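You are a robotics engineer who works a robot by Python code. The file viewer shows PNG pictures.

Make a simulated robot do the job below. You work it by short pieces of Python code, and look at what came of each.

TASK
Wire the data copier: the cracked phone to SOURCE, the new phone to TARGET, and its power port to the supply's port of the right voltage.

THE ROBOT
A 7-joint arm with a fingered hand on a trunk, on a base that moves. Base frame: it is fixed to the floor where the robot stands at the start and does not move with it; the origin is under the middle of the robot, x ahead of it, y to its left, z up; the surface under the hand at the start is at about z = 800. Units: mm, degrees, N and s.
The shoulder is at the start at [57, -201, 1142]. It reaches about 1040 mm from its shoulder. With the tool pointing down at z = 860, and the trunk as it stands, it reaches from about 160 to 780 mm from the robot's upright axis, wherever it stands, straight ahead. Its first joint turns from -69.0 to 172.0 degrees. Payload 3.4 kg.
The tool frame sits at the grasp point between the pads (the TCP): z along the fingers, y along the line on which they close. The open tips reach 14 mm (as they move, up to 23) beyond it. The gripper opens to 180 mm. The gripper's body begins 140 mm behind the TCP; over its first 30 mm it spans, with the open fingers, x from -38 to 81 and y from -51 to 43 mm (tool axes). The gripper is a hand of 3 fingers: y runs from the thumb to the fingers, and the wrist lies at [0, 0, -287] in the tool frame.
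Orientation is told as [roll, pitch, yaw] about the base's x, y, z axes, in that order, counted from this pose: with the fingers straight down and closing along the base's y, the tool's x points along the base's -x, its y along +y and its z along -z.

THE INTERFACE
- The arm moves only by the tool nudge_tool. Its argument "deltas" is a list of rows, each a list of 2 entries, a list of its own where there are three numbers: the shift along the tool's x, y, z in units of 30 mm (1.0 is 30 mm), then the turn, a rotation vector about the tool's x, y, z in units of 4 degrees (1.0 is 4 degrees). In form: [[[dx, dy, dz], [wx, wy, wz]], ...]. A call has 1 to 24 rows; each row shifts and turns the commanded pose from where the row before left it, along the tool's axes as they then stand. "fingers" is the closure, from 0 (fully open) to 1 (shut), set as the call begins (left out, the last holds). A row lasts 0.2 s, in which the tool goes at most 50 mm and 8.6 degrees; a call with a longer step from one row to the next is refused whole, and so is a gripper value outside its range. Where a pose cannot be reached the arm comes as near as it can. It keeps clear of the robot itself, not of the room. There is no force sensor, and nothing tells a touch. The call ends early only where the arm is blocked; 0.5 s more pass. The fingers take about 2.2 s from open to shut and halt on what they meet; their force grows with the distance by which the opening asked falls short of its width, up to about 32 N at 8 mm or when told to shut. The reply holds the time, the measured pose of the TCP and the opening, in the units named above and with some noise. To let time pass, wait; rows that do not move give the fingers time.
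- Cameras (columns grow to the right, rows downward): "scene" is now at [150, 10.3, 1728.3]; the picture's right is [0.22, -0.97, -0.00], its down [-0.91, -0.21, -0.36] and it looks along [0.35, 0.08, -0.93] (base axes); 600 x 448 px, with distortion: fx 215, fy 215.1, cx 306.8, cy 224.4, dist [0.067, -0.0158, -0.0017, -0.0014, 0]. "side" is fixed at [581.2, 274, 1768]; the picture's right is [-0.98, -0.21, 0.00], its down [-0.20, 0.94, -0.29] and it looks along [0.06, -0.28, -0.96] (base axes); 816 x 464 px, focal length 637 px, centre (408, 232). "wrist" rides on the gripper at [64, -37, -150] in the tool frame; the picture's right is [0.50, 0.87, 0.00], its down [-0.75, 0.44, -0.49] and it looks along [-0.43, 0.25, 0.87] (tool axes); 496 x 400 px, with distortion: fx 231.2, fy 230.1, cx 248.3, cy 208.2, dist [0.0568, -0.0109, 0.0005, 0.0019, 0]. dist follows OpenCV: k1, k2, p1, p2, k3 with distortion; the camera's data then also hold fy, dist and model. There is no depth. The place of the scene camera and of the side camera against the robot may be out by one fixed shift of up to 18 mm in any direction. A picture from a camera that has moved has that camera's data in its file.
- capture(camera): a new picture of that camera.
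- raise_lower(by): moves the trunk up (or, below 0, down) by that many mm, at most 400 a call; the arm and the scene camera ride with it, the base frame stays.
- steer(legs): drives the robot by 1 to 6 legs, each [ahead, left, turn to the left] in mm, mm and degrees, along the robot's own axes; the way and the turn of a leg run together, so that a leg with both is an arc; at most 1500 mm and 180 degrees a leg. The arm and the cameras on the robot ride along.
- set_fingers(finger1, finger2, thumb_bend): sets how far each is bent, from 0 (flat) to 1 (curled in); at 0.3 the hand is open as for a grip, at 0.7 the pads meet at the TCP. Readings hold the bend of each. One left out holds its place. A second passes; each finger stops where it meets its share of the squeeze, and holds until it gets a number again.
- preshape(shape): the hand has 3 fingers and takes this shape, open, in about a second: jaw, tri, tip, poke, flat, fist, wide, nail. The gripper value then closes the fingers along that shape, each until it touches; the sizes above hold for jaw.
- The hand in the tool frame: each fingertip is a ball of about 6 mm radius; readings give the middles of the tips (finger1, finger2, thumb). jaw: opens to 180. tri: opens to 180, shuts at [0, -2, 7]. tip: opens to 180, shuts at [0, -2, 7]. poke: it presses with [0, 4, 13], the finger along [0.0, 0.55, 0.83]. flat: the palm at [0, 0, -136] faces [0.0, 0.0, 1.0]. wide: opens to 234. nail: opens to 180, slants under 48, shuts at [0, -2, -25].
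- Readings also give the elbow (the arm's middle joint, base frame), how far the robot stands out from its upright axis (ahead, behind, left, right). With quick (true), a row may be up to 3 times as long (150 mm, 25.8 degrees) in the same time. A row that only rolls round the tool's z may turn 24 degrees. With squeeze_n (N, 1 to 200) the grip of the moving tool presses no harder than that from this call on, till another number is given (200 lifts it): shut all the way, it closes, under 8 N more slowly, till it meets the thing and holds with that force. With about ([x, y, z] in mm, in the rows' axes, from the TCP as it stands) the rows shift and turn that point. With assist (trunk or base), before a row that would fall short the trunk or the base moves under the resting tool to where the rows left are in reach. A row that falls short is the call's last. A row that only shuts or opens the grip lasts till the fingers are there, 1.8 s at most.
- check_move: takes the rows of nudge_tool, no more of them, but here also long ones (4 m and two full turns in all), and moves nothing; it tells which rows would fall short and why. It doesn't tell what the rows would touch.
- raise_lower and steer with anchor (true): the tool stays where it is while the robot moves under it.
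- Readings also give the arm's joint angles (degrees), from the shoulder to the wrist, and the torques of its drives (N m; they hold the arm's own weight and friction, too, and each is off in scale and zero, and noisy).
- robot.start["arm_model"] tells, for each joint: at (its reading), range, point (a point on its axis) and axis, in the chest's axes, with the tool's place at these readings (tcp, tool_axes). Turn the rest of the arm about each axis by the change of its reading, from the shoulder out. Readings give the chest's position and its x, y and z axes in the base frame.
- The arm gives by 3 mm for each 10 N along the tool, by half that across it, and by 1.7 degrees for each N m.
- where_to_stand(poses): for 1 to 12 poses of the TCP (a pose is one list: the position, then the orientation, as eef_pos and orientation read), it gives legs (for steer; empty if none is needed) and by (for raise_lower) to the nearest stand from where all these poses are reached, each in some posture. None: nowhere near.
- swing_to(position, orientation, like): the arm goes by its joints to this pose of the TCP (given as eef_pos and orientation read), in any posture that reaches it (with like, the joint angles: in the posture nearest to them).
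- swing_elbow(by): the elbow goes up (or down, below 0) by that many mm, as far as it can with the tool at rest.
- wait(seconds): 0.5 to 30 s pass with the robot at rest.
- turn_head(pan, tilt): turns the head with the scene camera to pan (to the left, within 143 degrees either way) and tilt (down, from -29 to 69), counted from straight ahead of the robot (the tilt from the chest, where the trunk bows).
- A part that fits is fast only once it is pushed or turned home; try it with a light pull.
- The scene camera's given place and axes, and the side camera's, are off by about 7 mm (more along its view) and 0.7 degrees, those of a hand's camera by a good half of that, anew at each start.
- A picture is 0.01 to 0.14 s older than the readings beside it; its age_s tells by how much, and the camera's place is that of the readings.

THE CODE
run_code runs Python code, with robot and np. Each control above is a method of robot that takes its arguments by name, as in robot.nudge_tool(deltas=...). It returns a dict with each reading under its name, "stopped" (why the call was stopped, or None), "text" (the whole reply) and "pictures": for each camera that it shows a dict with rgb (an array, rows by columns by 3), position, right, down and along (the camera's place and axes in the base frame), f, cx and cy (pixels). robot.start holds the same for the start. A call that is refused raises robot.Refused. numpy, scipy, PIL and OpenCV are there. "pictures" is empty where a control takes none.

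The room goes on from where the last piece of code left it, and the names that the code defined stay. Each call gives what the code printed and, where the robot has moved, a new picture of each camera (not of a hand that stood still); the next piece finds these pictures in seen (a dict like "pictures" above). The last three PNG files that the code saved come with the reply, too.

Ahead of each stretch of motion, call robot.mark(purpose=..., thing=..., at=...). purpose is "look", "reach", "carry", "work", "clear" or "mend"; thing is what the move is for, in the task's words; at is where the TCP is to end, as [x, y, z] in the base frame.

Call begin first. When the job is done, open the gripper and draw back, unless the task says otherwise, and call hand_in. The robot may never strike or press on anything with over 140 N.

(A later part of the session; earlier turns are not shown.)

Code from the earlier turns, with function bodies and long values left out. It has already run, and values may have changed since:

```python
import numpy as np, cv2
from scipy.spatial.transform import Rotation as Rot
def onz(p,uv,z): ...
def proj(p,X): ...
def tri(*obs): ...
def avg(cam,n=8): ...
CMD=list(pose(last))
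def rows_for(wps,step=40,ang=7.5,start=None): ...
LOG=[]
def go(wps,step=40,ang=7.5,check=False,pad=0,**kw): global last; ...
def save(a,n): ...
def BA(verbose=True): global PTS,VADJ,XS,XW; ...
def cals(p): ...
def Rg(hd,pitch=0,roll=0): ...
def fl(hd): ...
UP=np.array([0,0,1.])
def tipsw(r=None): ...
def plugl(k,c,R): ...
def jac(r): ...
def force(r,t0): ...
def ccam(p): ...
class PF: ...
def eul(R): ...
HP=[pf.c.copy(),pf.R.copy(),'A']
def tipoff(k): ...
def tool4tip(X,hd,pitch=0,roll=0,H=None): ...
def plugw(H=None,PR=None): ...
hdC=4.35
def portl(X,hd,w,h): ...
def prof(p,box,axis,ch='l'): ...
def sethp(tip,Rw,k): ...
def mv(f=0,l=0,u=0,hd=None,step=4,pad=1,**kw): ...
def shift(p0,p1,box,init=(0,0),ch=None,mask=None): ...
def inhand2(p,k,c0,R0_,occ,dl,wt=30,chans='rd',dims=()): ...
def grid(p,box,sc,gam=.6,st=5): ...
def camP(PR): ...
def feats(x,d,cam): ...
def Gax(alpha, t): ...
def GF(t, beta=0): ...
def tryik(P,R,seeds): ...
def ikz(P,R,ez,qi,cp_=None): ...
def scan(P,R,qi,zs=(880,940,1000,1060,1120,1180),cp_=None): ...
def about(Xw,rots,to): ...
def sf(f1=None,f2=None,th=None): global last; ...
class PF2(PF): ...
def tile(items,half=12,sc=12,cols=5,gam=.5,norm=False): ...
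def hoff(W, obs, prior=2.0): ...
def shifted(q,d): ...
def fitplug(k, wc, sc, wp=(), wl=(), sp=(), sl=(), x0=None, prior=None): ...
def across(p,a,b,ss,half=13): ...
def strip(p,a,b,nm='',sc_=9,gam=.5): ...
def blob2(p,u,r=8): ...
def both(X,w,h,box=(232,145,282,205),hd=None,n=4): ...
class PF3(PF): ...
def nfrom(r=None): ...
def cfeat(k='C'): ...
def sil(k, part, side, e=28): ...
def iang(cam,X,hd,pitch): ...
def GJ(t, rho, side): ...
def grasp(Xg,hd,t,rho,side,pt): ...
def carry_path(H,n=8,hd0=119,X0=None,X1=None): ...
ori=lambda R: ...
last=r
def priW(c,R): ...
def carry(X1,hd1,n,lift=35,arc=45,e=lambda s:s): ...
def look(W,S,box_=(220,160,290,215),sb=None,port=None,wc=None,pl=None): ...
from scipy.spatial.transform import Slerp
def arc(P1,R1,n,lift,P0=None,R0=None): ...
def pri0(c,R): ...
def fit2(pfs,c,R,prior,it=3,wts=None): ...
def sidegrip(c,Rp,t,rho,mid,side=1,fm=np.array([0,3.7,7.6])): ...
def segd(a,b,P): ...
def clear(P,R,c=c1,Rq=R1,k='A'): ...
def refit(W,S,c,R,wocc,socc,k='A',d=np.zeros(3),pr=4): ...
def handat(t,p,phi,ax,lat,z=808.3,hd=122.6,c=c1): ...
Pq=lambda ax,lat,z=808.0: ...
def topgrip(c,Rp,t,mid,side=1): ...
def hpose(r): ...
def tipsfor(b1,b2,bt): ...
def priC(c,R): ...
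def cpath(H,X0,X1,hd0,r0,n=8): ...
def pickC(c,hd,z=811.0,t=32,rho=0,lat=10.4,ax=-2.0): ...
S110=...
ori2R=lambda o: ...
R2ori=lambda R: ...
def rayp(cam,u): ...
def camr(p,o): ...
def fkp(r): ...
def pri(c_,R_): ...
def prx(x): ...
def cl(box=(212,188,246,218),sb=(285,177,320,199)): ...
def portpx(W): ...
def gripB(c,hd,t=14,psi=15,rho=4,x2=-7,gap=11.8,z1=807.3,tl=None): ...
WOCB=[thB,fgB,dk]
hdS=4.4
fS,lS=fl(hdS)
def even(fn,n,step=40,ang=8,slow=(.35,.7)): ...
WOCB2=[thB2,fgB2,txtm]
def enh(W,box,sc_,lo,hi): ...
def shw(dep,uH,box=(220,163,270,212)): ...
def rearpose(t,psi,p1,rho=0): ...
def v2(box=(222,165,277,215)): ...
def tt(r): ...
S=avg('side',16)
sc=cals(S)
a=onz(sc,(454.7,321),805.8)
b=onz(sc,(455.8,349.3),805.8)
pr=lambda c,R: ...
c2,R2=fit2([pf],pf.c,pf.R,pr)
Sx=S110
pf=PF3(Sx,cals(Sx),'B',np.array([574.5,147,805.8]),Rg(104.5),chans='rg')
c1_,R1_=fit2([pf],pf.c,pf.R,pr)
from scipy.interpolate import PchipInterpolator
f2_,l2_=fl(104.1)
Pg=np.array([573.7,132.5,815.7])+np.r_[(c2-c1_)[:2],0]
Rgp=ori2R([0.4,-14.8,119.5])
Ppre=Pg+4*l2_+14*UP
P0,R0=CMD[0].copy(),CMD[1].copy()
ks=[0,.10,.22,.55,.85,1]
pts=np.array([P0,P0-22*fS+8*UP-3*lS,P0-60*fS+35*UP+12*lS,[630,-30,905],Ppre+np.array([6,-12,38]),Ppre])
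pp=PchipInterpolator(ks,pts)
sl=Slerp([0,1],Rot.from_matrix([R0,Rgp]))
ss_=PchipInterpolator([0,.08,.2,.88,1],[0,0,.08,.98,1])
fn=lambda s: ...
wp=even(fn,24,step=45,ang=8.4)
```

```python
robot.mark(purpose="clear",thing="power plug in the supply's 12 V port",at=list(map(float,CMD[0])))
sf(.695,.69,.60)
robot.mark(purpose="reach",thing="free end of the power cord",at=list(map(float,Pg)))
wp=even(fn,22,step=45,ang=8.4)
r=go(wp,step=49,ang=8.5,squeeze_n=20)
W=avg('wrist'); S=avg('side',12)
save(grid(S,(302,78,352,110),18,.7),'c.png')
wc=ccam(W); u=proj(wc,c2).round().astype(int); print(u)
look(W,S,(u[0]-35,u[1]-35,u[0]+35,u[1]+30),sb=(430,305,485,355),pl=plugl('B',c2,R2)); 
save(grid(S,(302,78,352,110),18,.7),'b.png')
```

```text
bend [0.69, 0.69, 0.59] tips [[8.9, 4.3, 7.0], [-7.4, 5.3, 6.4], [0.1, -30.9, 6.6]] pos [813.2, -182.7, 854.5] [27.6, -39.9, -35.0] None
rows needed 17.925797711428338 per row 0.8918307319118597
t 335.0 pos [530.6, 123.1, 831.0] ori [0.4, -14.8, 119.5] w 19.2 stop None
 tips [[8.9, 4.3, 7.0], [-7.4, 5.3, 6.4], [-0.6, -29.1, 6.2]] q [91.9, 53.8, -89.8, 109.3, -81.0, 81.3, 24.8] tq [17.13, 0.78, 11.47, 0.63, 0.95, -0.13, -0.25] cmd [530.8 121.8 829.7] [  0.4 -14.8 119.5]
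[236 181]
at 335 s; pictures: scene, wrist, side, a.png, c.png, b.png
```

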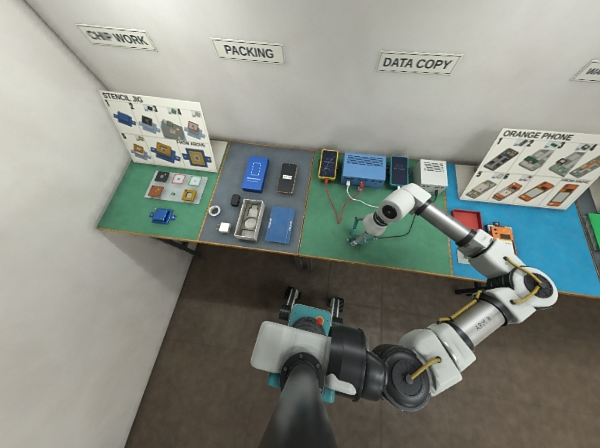

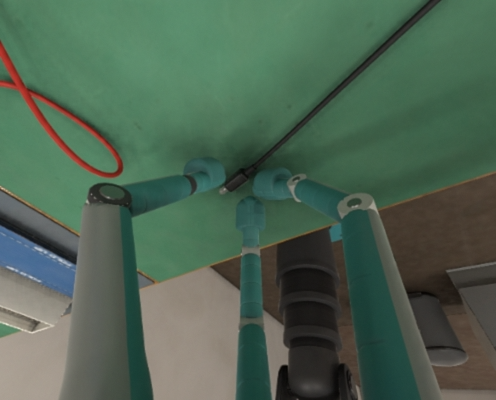

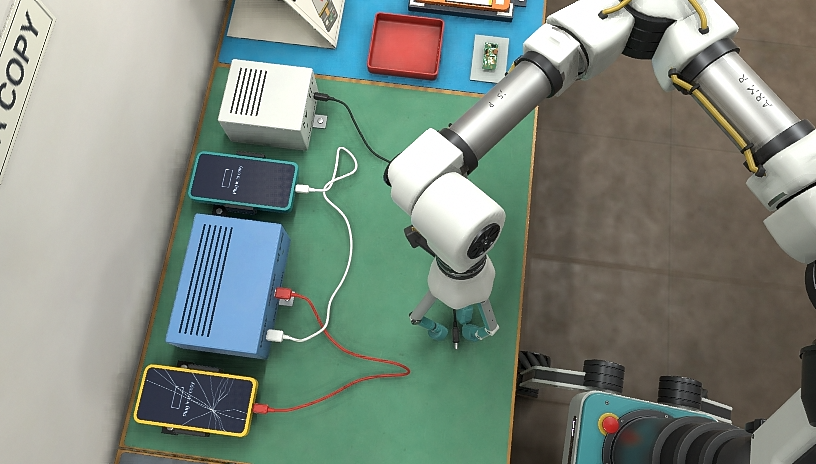

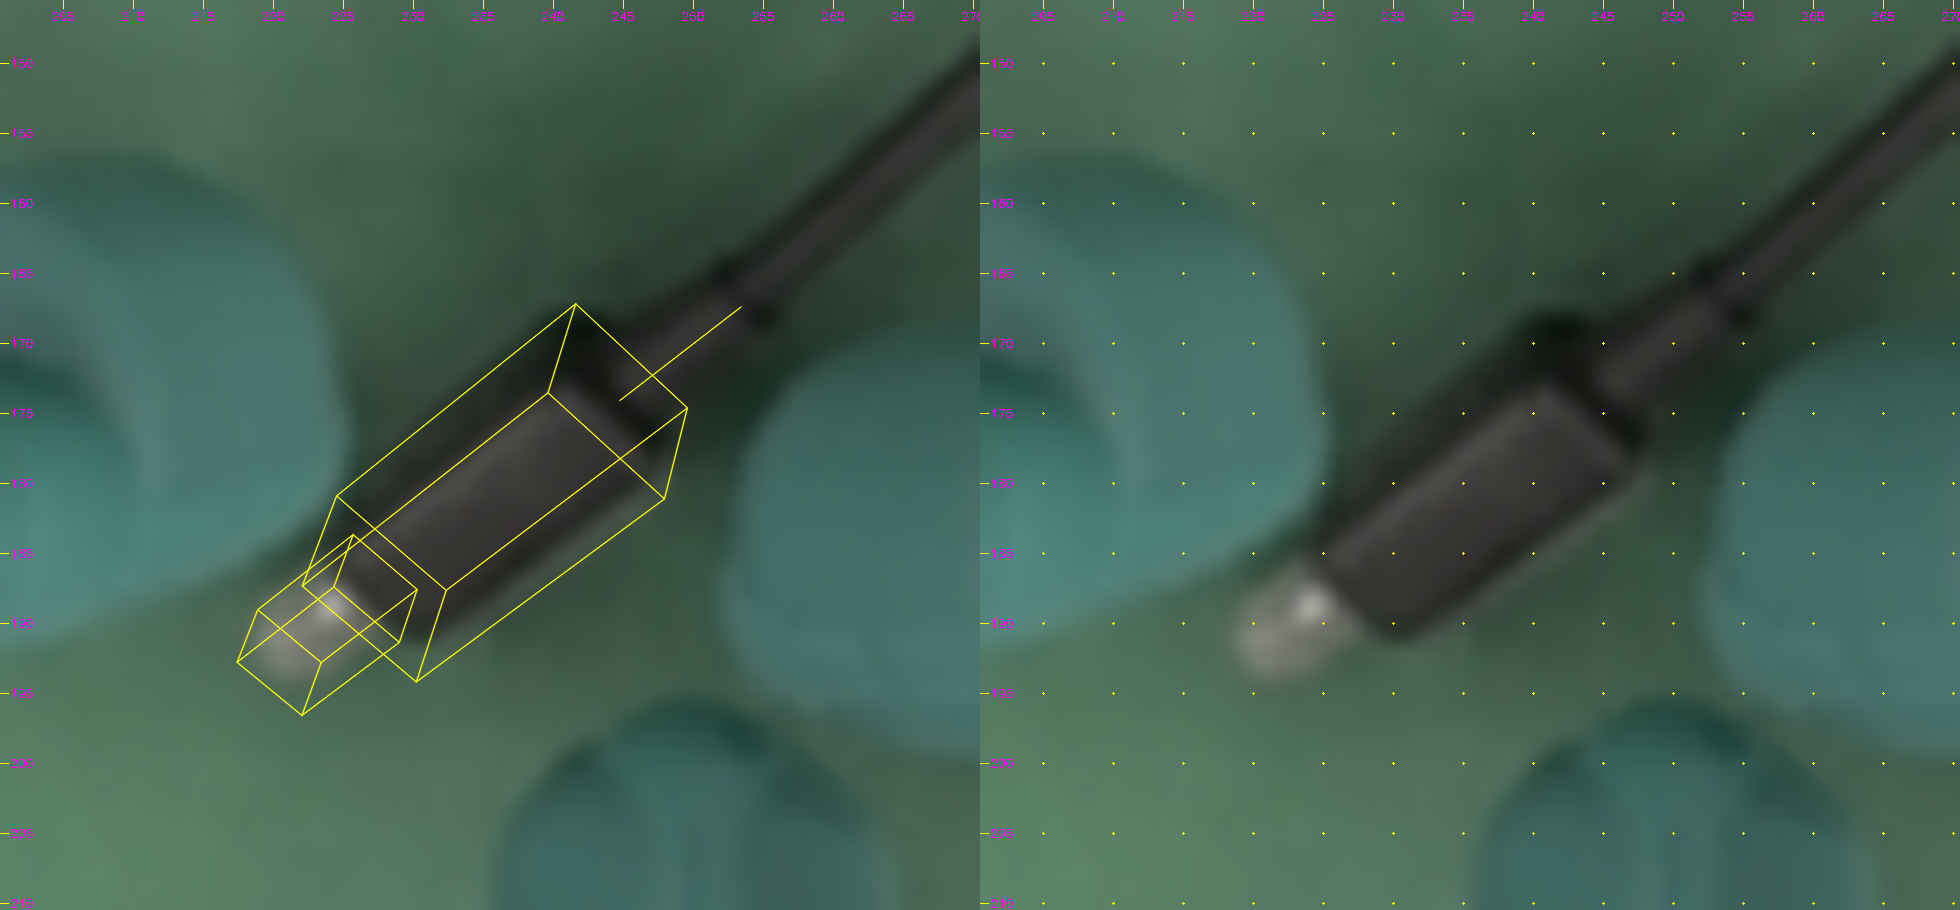

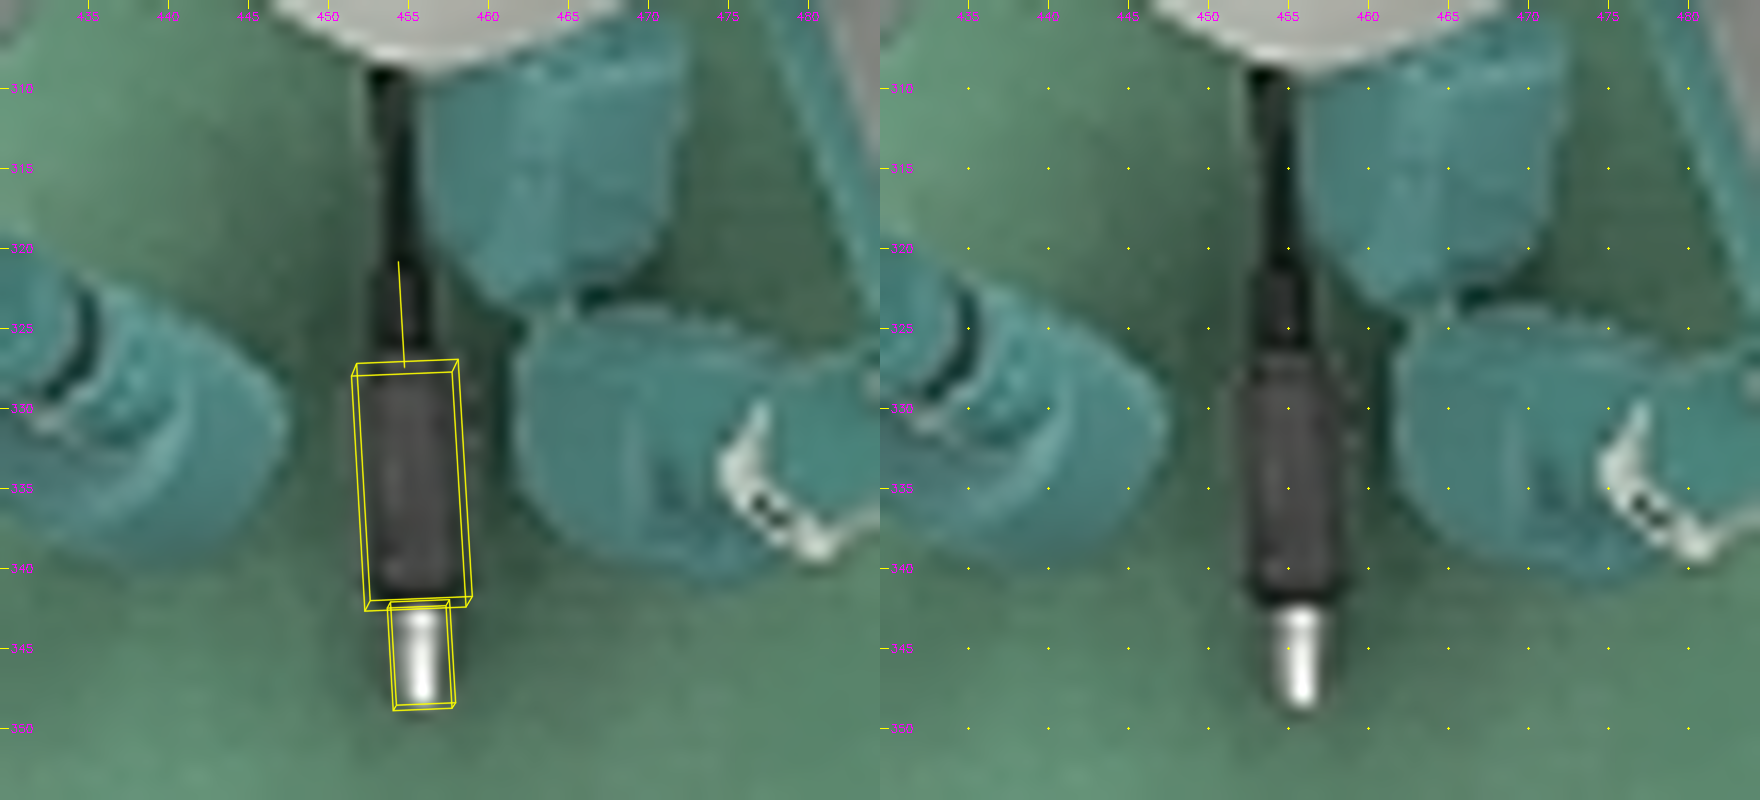

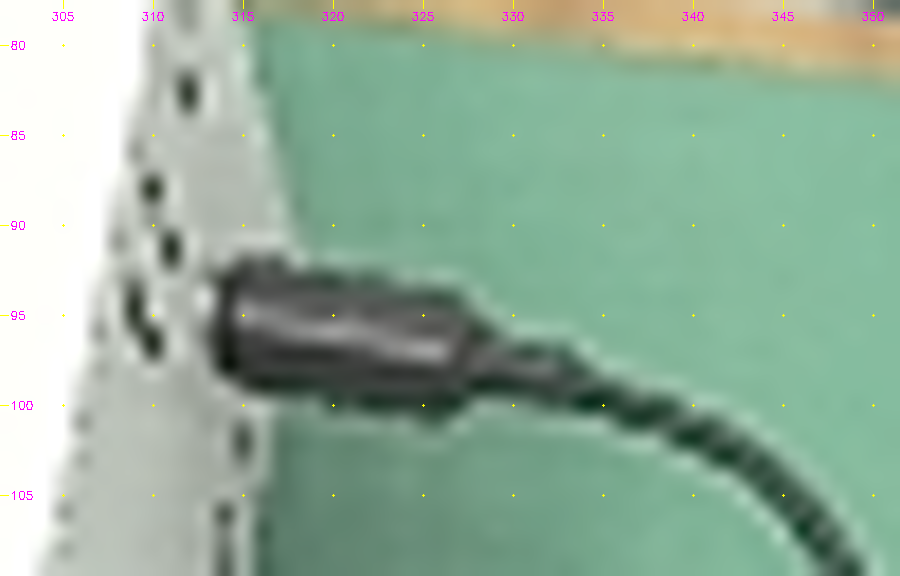

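```python
t0=np.array(last['joint torques'])
Pg2=Pg+np.array([0,-0.6,-0.9])
r=go([(Pg2+2.2*l2_+3*UP,Rgp),(Pg2,Rgp)],step=6,pad=1)
print(((tipsw()-c2)@Rg(104.1)).round(1),force(r,t0))
W=avg('wrist'); S=avg('side',12)
look(W,S,(215,160,280,215),sb=(430,305,485,355),pl=plugl('B',c2,R2))
```

```text
t 337.1 pos [535.3, 122.0, 816.9] ori [0.4, -14.8, 119.4] w 19.1 stop None
 tips [[7.5, 4.2, 6.7], [-6.4, 4.1, 8.0], [-0.6, -29.1, 6.2]] q [90.5, 53.3, -90.2, 108.0, -82.1, 80.1, 23.8] tq [17.27, 1.11, 11.45, 0.7, 0.83, -0.06, -0.22] cmd [534.7 122.1 814.8] [  0.4 -14.8 119.5]
[[-21.3   6.3   2.7]
 [ -8.    9.8   5. ]
 [ -5.  -23.8   5. ]] (array([-0.1,  0.4,  0.1]), array([ 0.1,  0.1,  0. ,  0.2, -0. , -0. ,  0. ]))
at 337 s; pictures: scene, wrist, side, a.png, c.png
```

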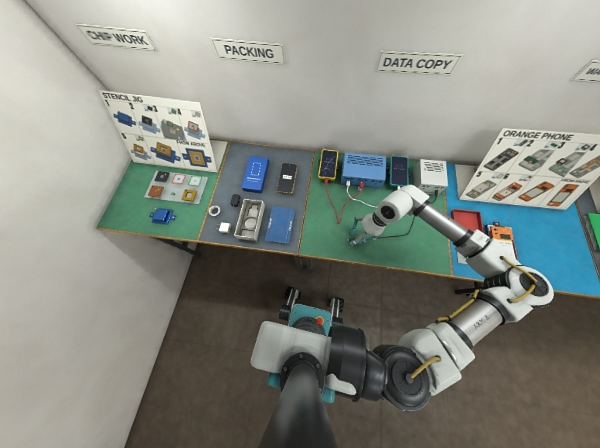

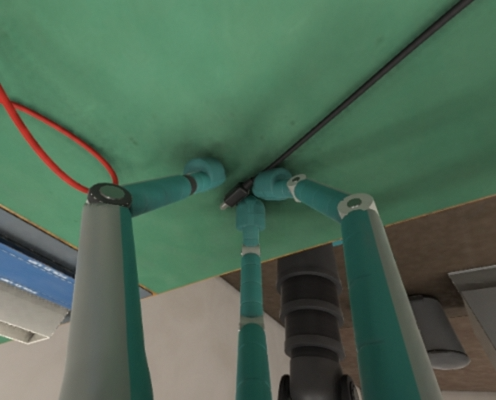

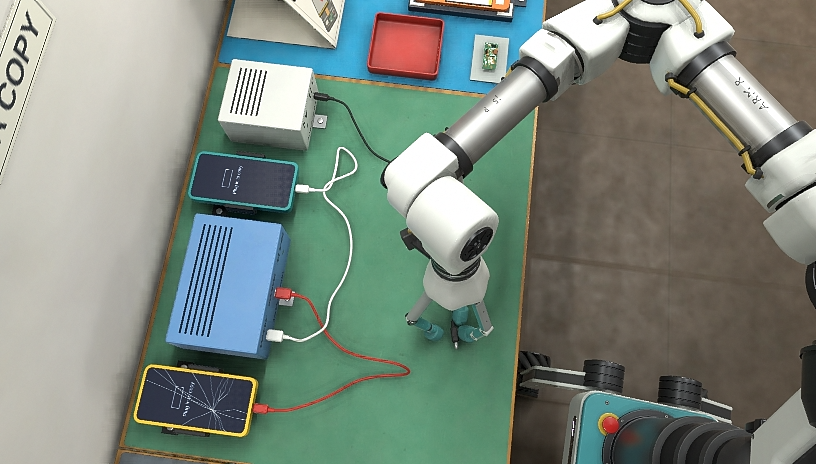

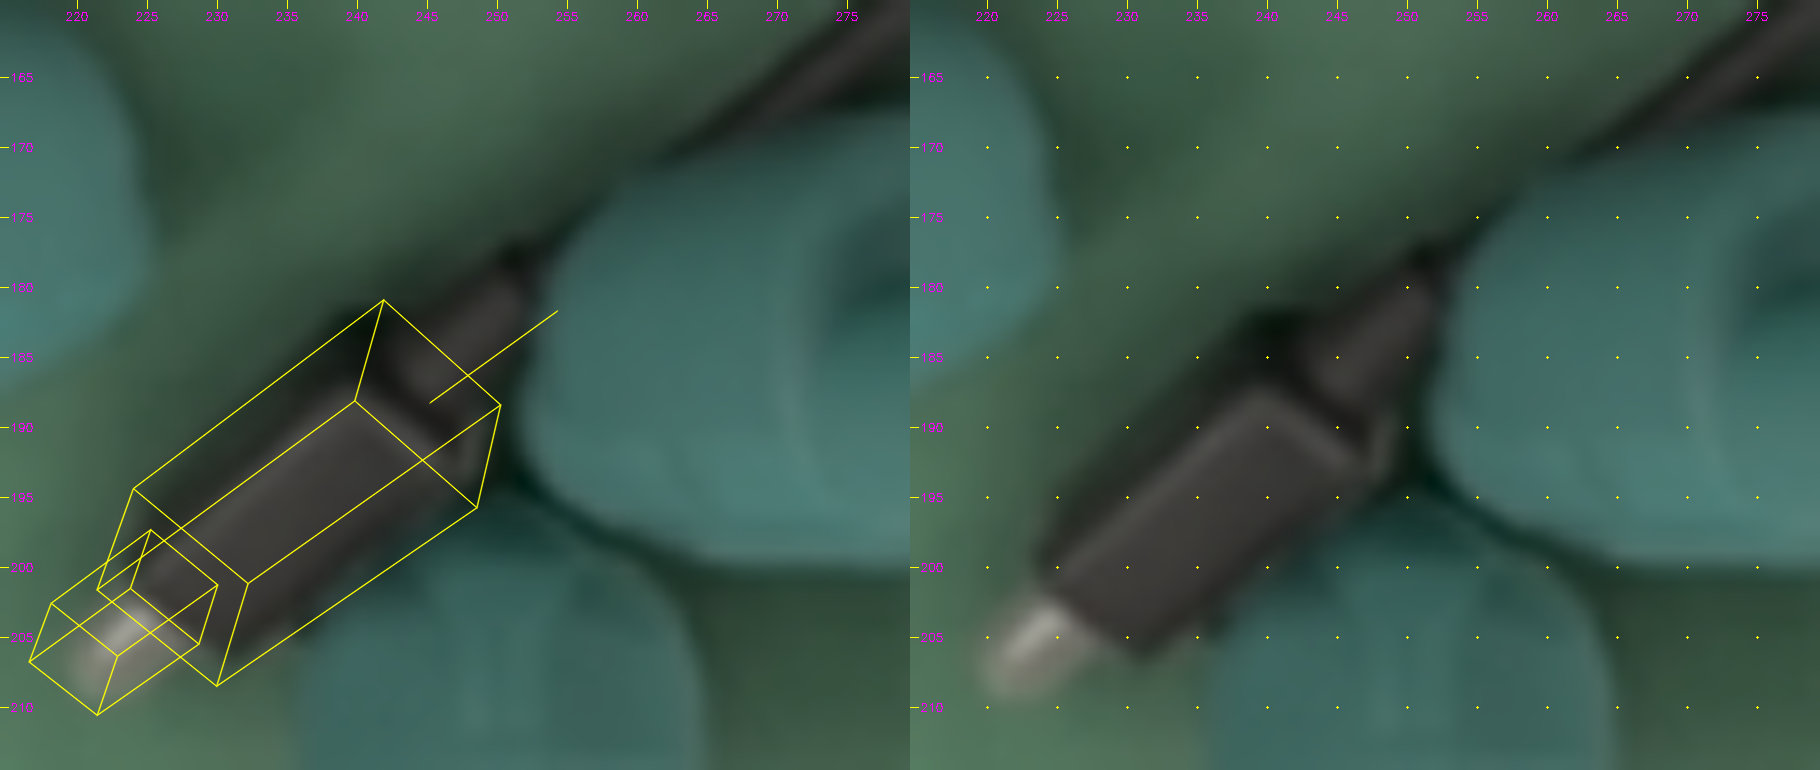

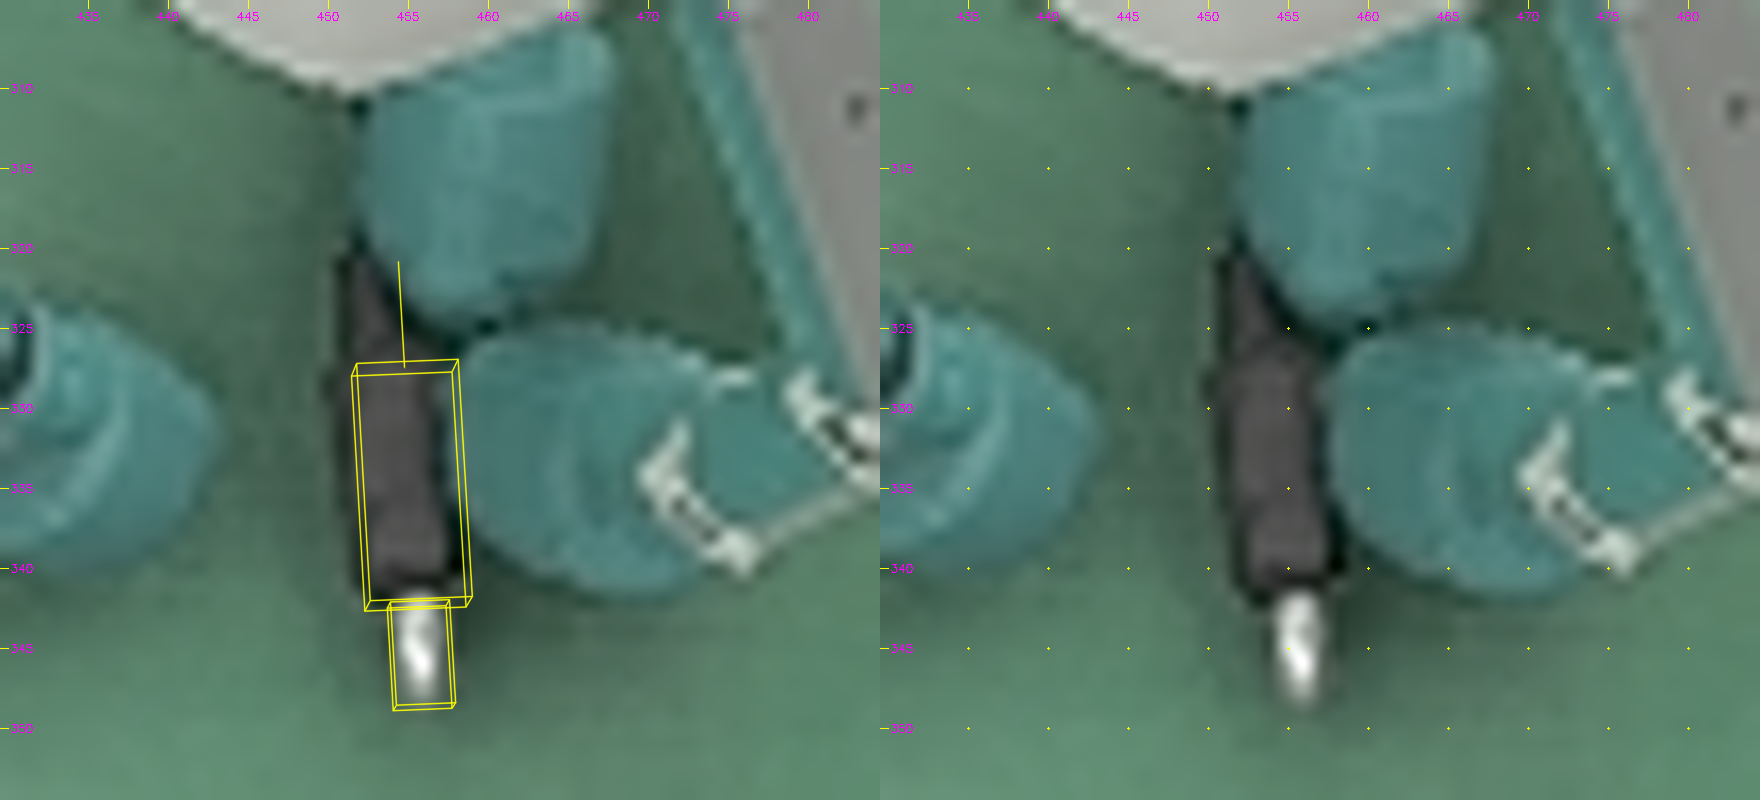

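```python
r=mv(u=-1.3,hd=104.1,pad=0); print(force(r,t0))
r=sf(.705,.705,.683); print(force(r,t0))
print(((tipsw()-c2)@Rg(104.1)).round(1))
W=avg('wrist'); S=avg('side',12)
look(W,S,(215,160,280,215),sb=(430,305,485,355),pl=plugl('B',c2,R2))
```

```text
t 337.8 pos [534.9, 121.8, 816.6] ori [0.4, -14.7, 119.4] w 18.7 stop None
 tips [[7.5, 4.2, 6.7], [-7.6, 4.6, 7.7], [-0.6, -29.1, 6.2]] q [90.4, 53.4, -90.2, 108.1, -82.2, 80.1, 23.8] tq [16.61, 0.88, 10.8, 0.68, 0.8, -0.12, -0.29] cmd [534.7 122.1 813.5] [  0.4 -14.8 119.5]
(array([ 0.1, -0.2,  1.6]), array([ 0.1,  0.2, -0.1,  0. ,  0. , -0. , -0. ]))
bend [0.69, 0.7, 0.68] tips [[7.8, 4.0, 5.8], [-3.6, 5.9, 7.0], [-0.3, -12.0, 8.5]] pos [535.3, 122.8, 815.2] [0.5, -14.9, 119.4] None
(array([-0. ,  0.6,  0.3]), array([-0.1,  0. , -0.1, -0.2,  0. , -0. , -0. ]))
[[-20.9   5.8   1.8]
 [-10.5  10.6   3.6]
 [ -8.5  -7.4   1.1]]
at 339 s; pictures: scene, wrist, side, a.png, c.png
```

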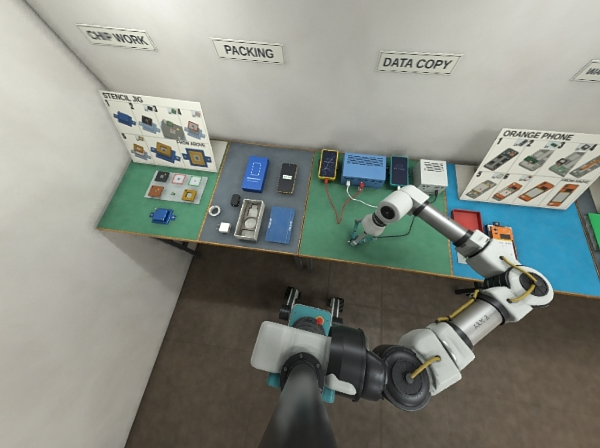

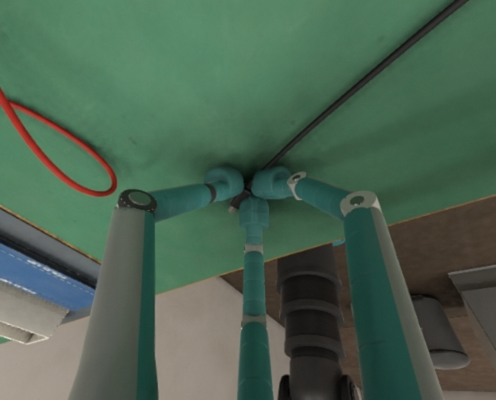

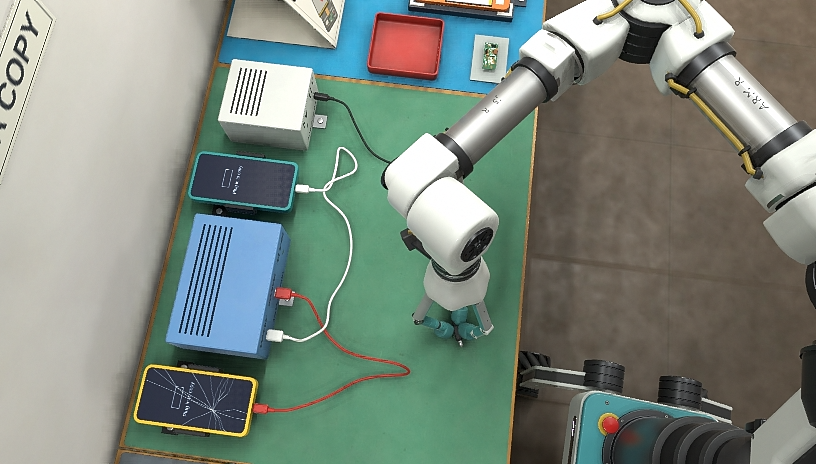

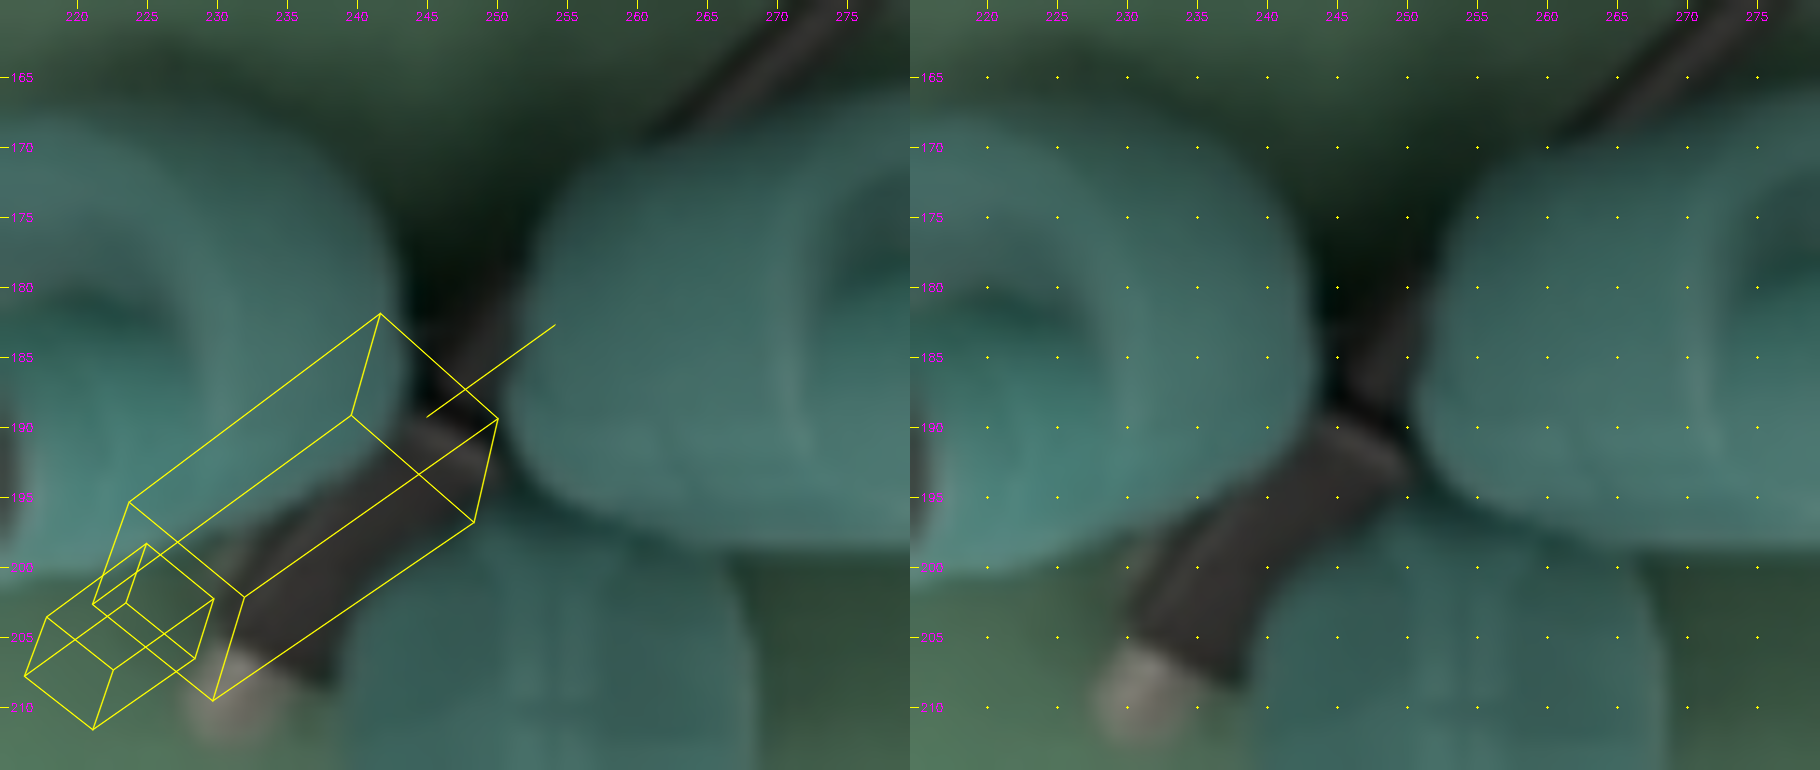

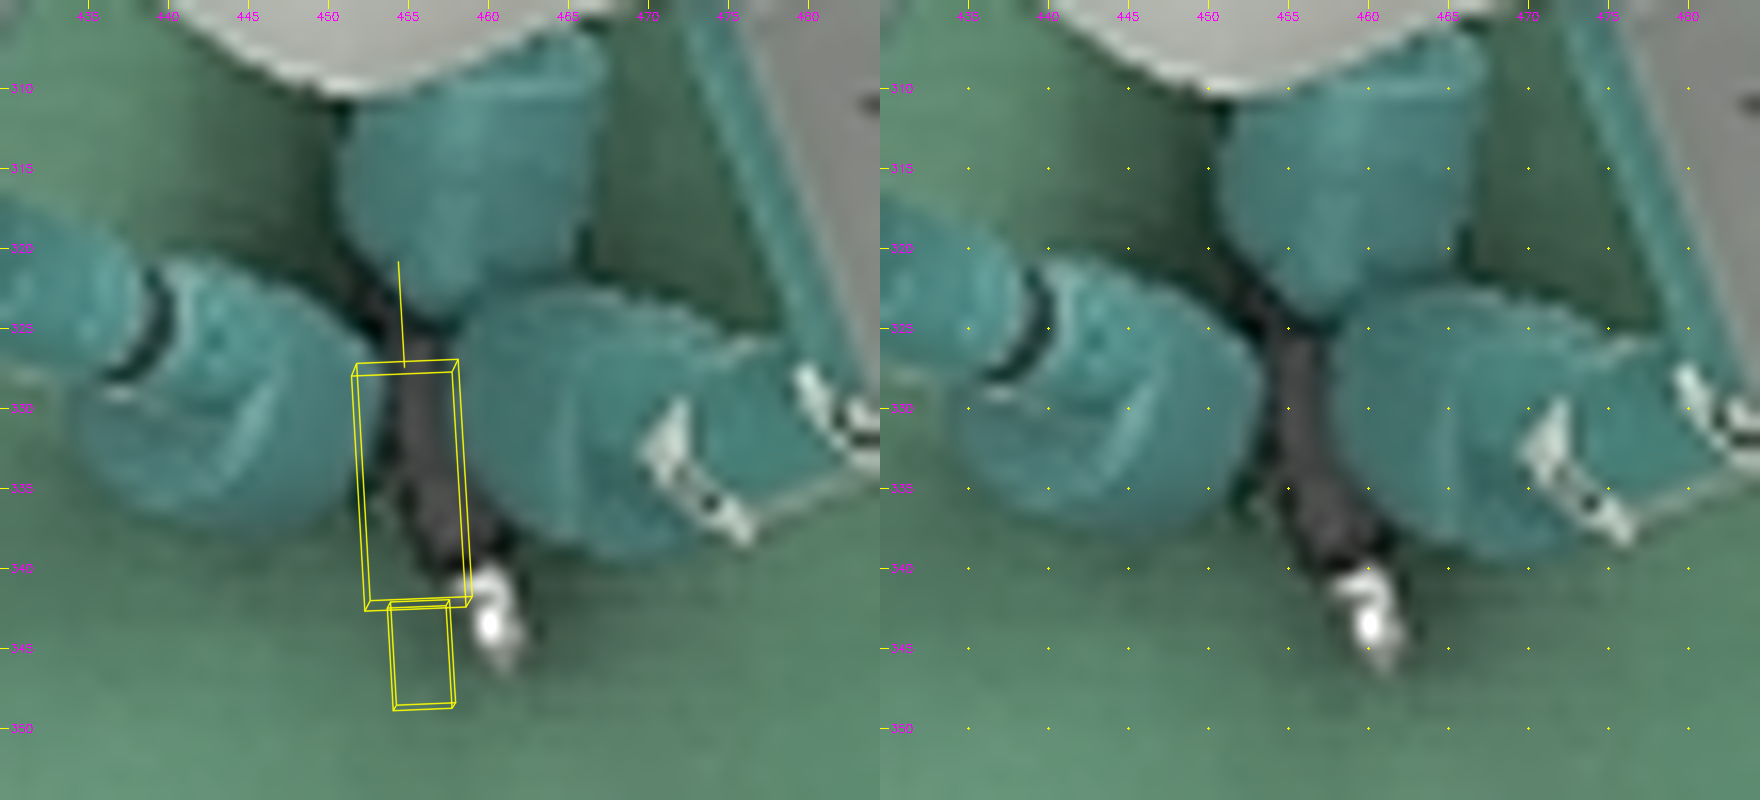

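```python
W1b,S1b=W,S
wc=ccam(W); sc=cals(S)
occW=[[(205,166),(232,168),(241,175),(244.5,185),(243,191),(237,195.5),(229,199),(205,203)],[(262,168),(254,173),(250.5,183),(249.5,190),(251,195),(245,197.5),(240,201.5),(237.8,207),(238,222),(275,222),(275,166)]]
occS=[[(432,318),(448,320),(453.8,326),(454,331),(451.5,336),(446,339),(432,338)],[(450,308),(450.5,319),(454,323),(456.5,325.5),(457.3,330),(458.3,334),(462,338),(468,340),(480,340),(480,308)]]
c0=np.array([533.5,134,805.8]); R0_=Rg(119)
pw=PF3(W,wc,'B',c0,R0_,occ=occW,chans='rg'); ps=PF3(S,sc,'B',c0,R0_,occ=occS,chans='rg')
pr=lambda c,R:np.array([(c[2]-805.8)/1.,eul(R)[1]/4,eul(R)[2]/8])
cw,Rw=fit2([pw],c0,R0_,pr); cs,Rs=fit2([ps],c0,R0_,pr); cb,Rb=fit2([pw,ps],cw,Rw,pr)
look(W,S,(215,165,275,220),sb=(435,310,480,355),pl=plugl('B',cb,Rb))
print(((tipsw()-cb)@Rb).round(1)); print(HP, eul(Rg(hdS)))
```

```text
[532.88 134.51 804.94] [121.1   -4.77  11.03]
[533.26 133.5  807.64] [119.56  -5.03  10.26]
[533.35 133.49 805.67] [120.    -2.3    8.99]
[[-16.3   7.9   0.1]
 [ -5.1  10.    2. ]
 [ -7.9  -8.    2.3]]
[array([-11.67,  -5.93,  13.45]), array([[-0.94, -0.17, -0.28],
       [-0.2 ,  0.98,  0.07],
       [ 0.26,  0.12, -0.96]]), 'B'] [ 4.4 -0.   0. ]
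at 339 s; pictures: a.png, c.png
```

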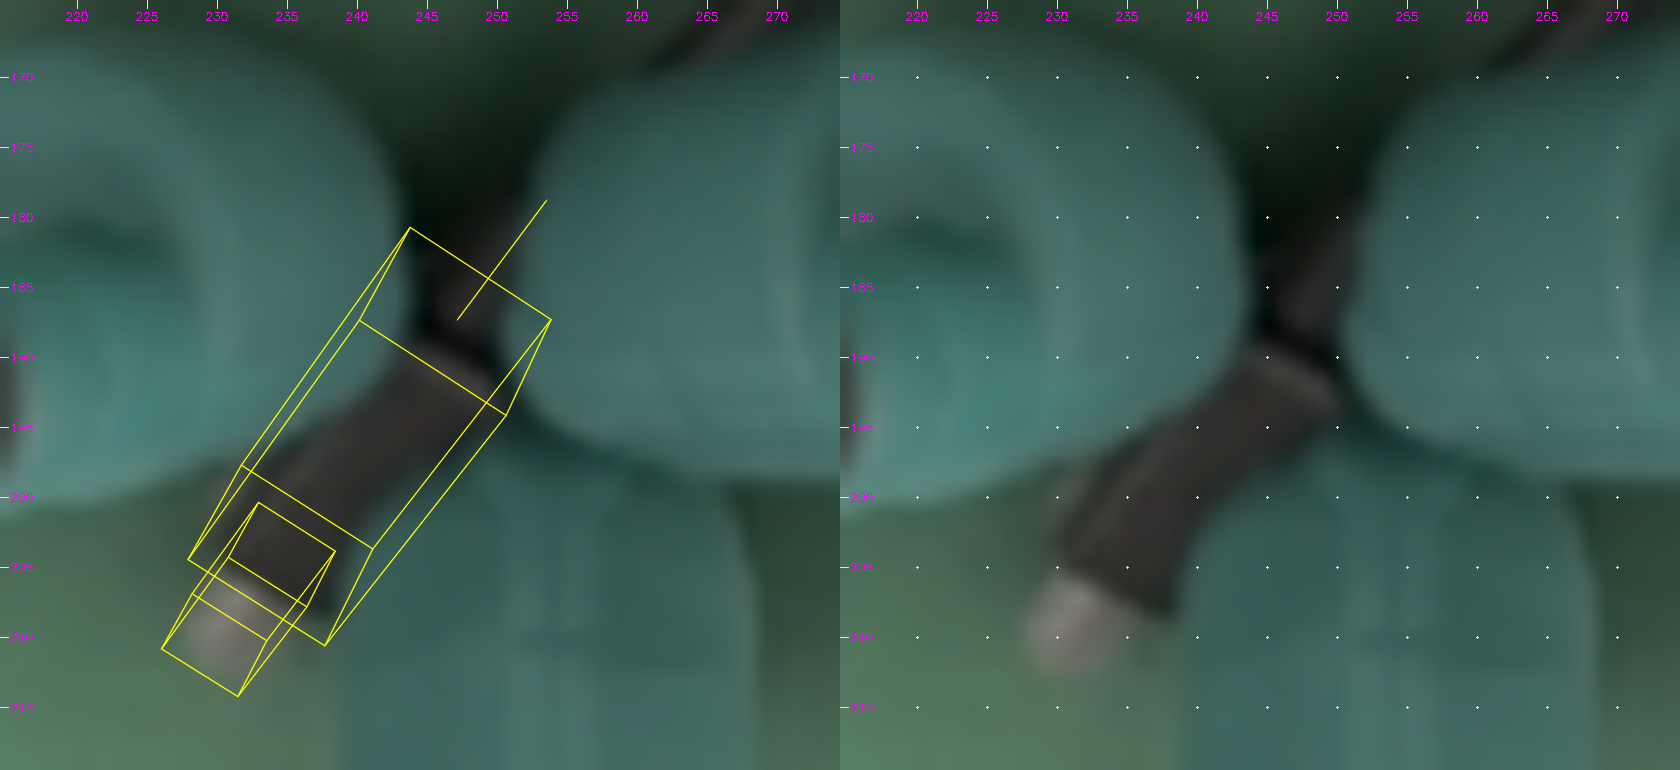

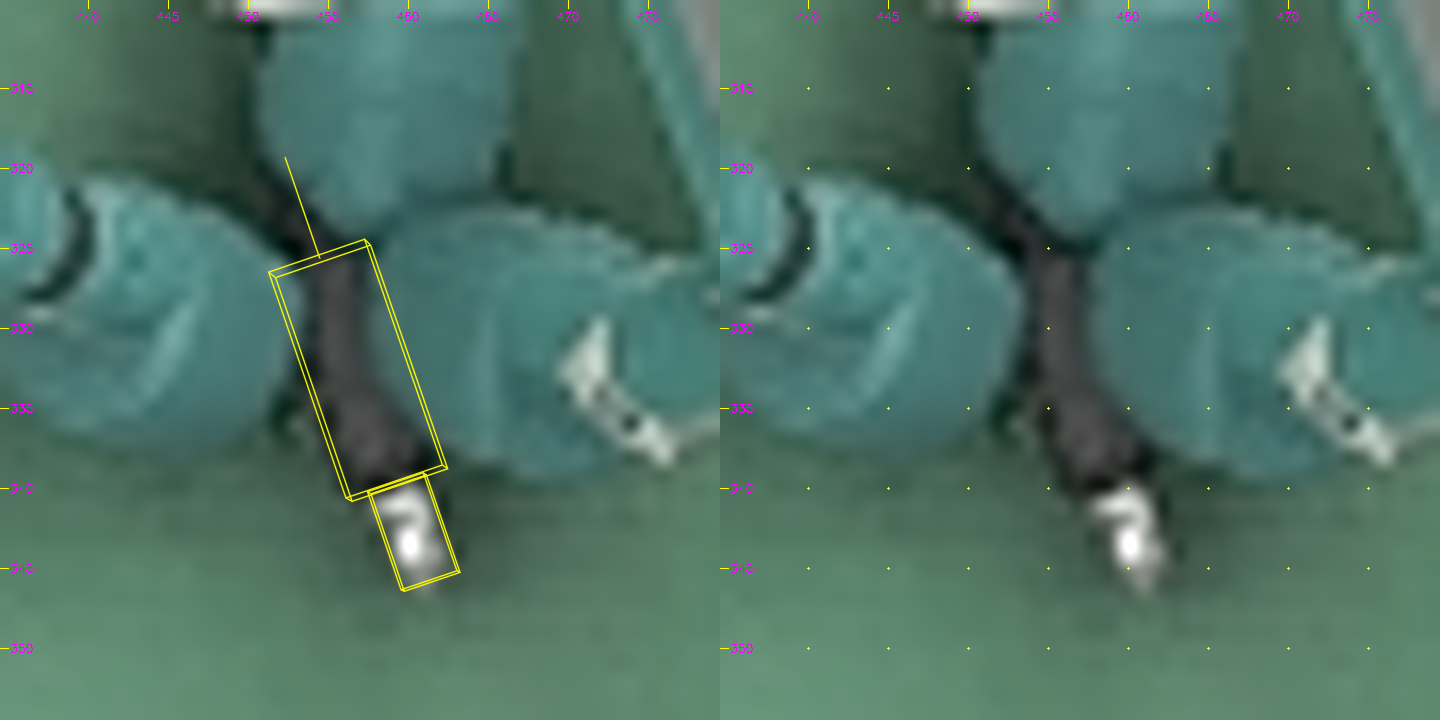

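```python
save(np.hstack([grid(W,(225,190,285,270),10,.8),grid(S,(450,305,510,385),10,.8)]),'a.png')
sethp(cb+Rb[:,0]*tipoff('B'),Rb,'B')
for nm,uw,us in (('f2 dip',(253,249),(474.5,333)),):
    X,e=tri((wc,uw),(sc,us)); print(nm,((X-cb)@Rb).round(1),((X-CMD[0])@CMD[1]).round(1),np.round(e,1))
fC,lC=fl(hdC); HC=PTS['P']+np.array([3,0,-1.5])
for roll in (0,9,15):
    P,R=tool4tip(HC-25*fC,hdC,0,roll); print(roll,P,R2ori(R))
```

```text
f2 dip [10.2 26.5 32.2] [-28.4  17.  -21. ] [1.3 1.3]
0 [759.22  75.17 846.93] [ -8.98 -16.96   6.6 ]
9 [759.3   74.07 847.72] [  0.44 -17.1    3.84]
15 [759.37  73.28 848.15] [  6.71 -16.95   2.  ]
at 339 s; pictures: a.png
```

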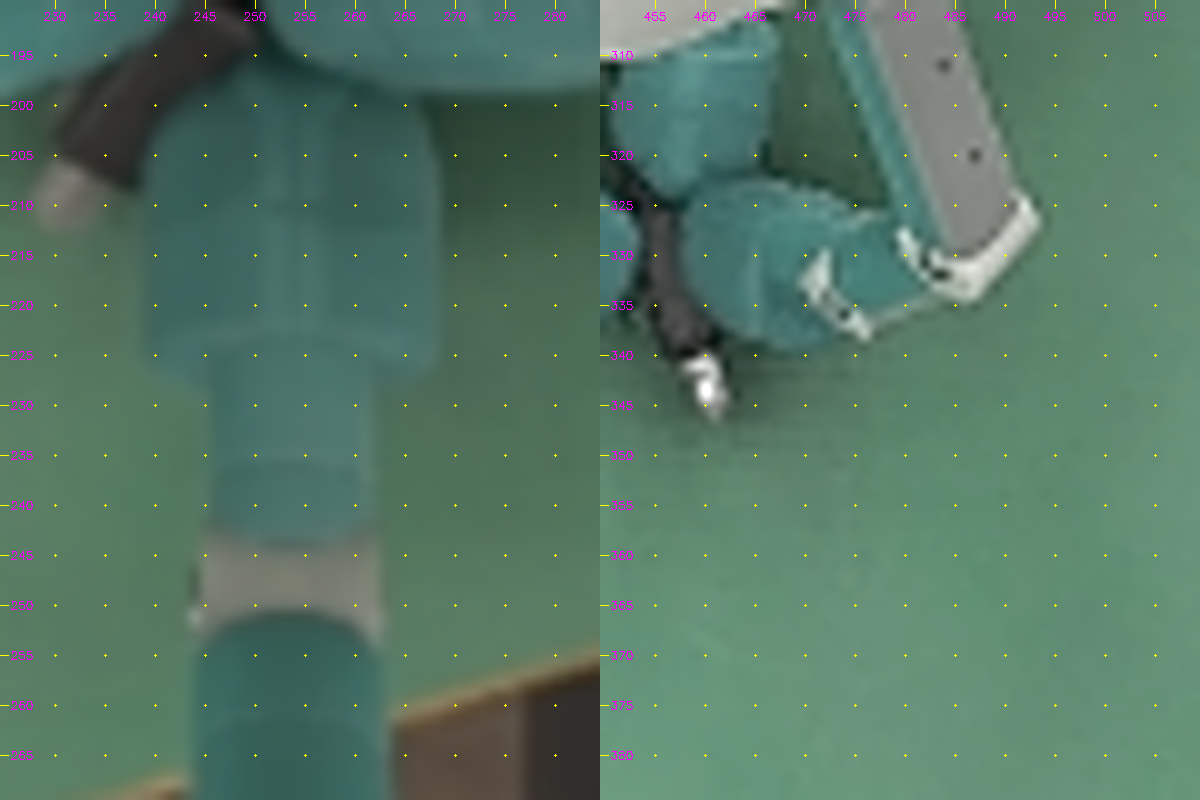

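```python
Pc,Rc_=tool4tip(HC-22*fC,hdC,0,6)
P0,R0=CMD[0].copy(),CMD[1].copy()
ks=[0,.12,.45,.82,1]
pts=np.array([P0,P0+np.array([2,-1,22]),[620,95,872],Pc-32*fC+6*UP,Pc])
pp=PchipInterpolator(ks,pts); sl=Slerp([0,1],Rot.from_matrix([R0,Rc_])); ss_=PchipInterpolator([0,.08,.2,.85,1],[0,0,.1,.97,1])
fn=lambda s:(pp(s),sl(float(np.clip(ss_(s),0,1))).as_matrix())
wp=even(fn,22,step=30,ang=7.5)
ck=robot.check_move(deltas=rows_for(wp,49,8.5)[0])['text']; print(ck)
if 'every row' in ck:
    robot.mark(purpose="carry",thing="power plug to the copier's 12 V IN port",at=list(map(float,Pc)))
    r=go(wp,step=49,ang=8.5,pad=1); t0=np.array(r['joint torques'])
    W=avg('wrist'); S=avg('side',12)
    look(W,S,(200,170,275,245),port=(HC,hdC,6,6))
```

```text
rows needed 16.420922445592343 per row 0.8169613157011124
every row is in reach
fingertips at the last pose, as now bent (base frame): [[756.0, 76.0, 841.0], [767.0, 80.0, 843.0], [766.0, 61.0, 842.0]]
t 344.6 pos [764.4, 75.5, 849.1] ori [-2.9, -17.2, 4.9] w 3.0 stop None
 tips [[8.9, 1.5, 5.9], [-2.9, 4.7, 7.8], [0.9, -13.6, 7.6]] q [97.0, 41.6, -90.5, 86.7, -103.8, 78.4, 132.1] tq [21.41, -1.09, 12.21, -0.51, 0.73, -0.05, -0.3] cmd [762.3  74.7 847.5] [ -2.7 -17.1   4.8]
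at 345 s; pictures: scene, wrist, side, c.png
```

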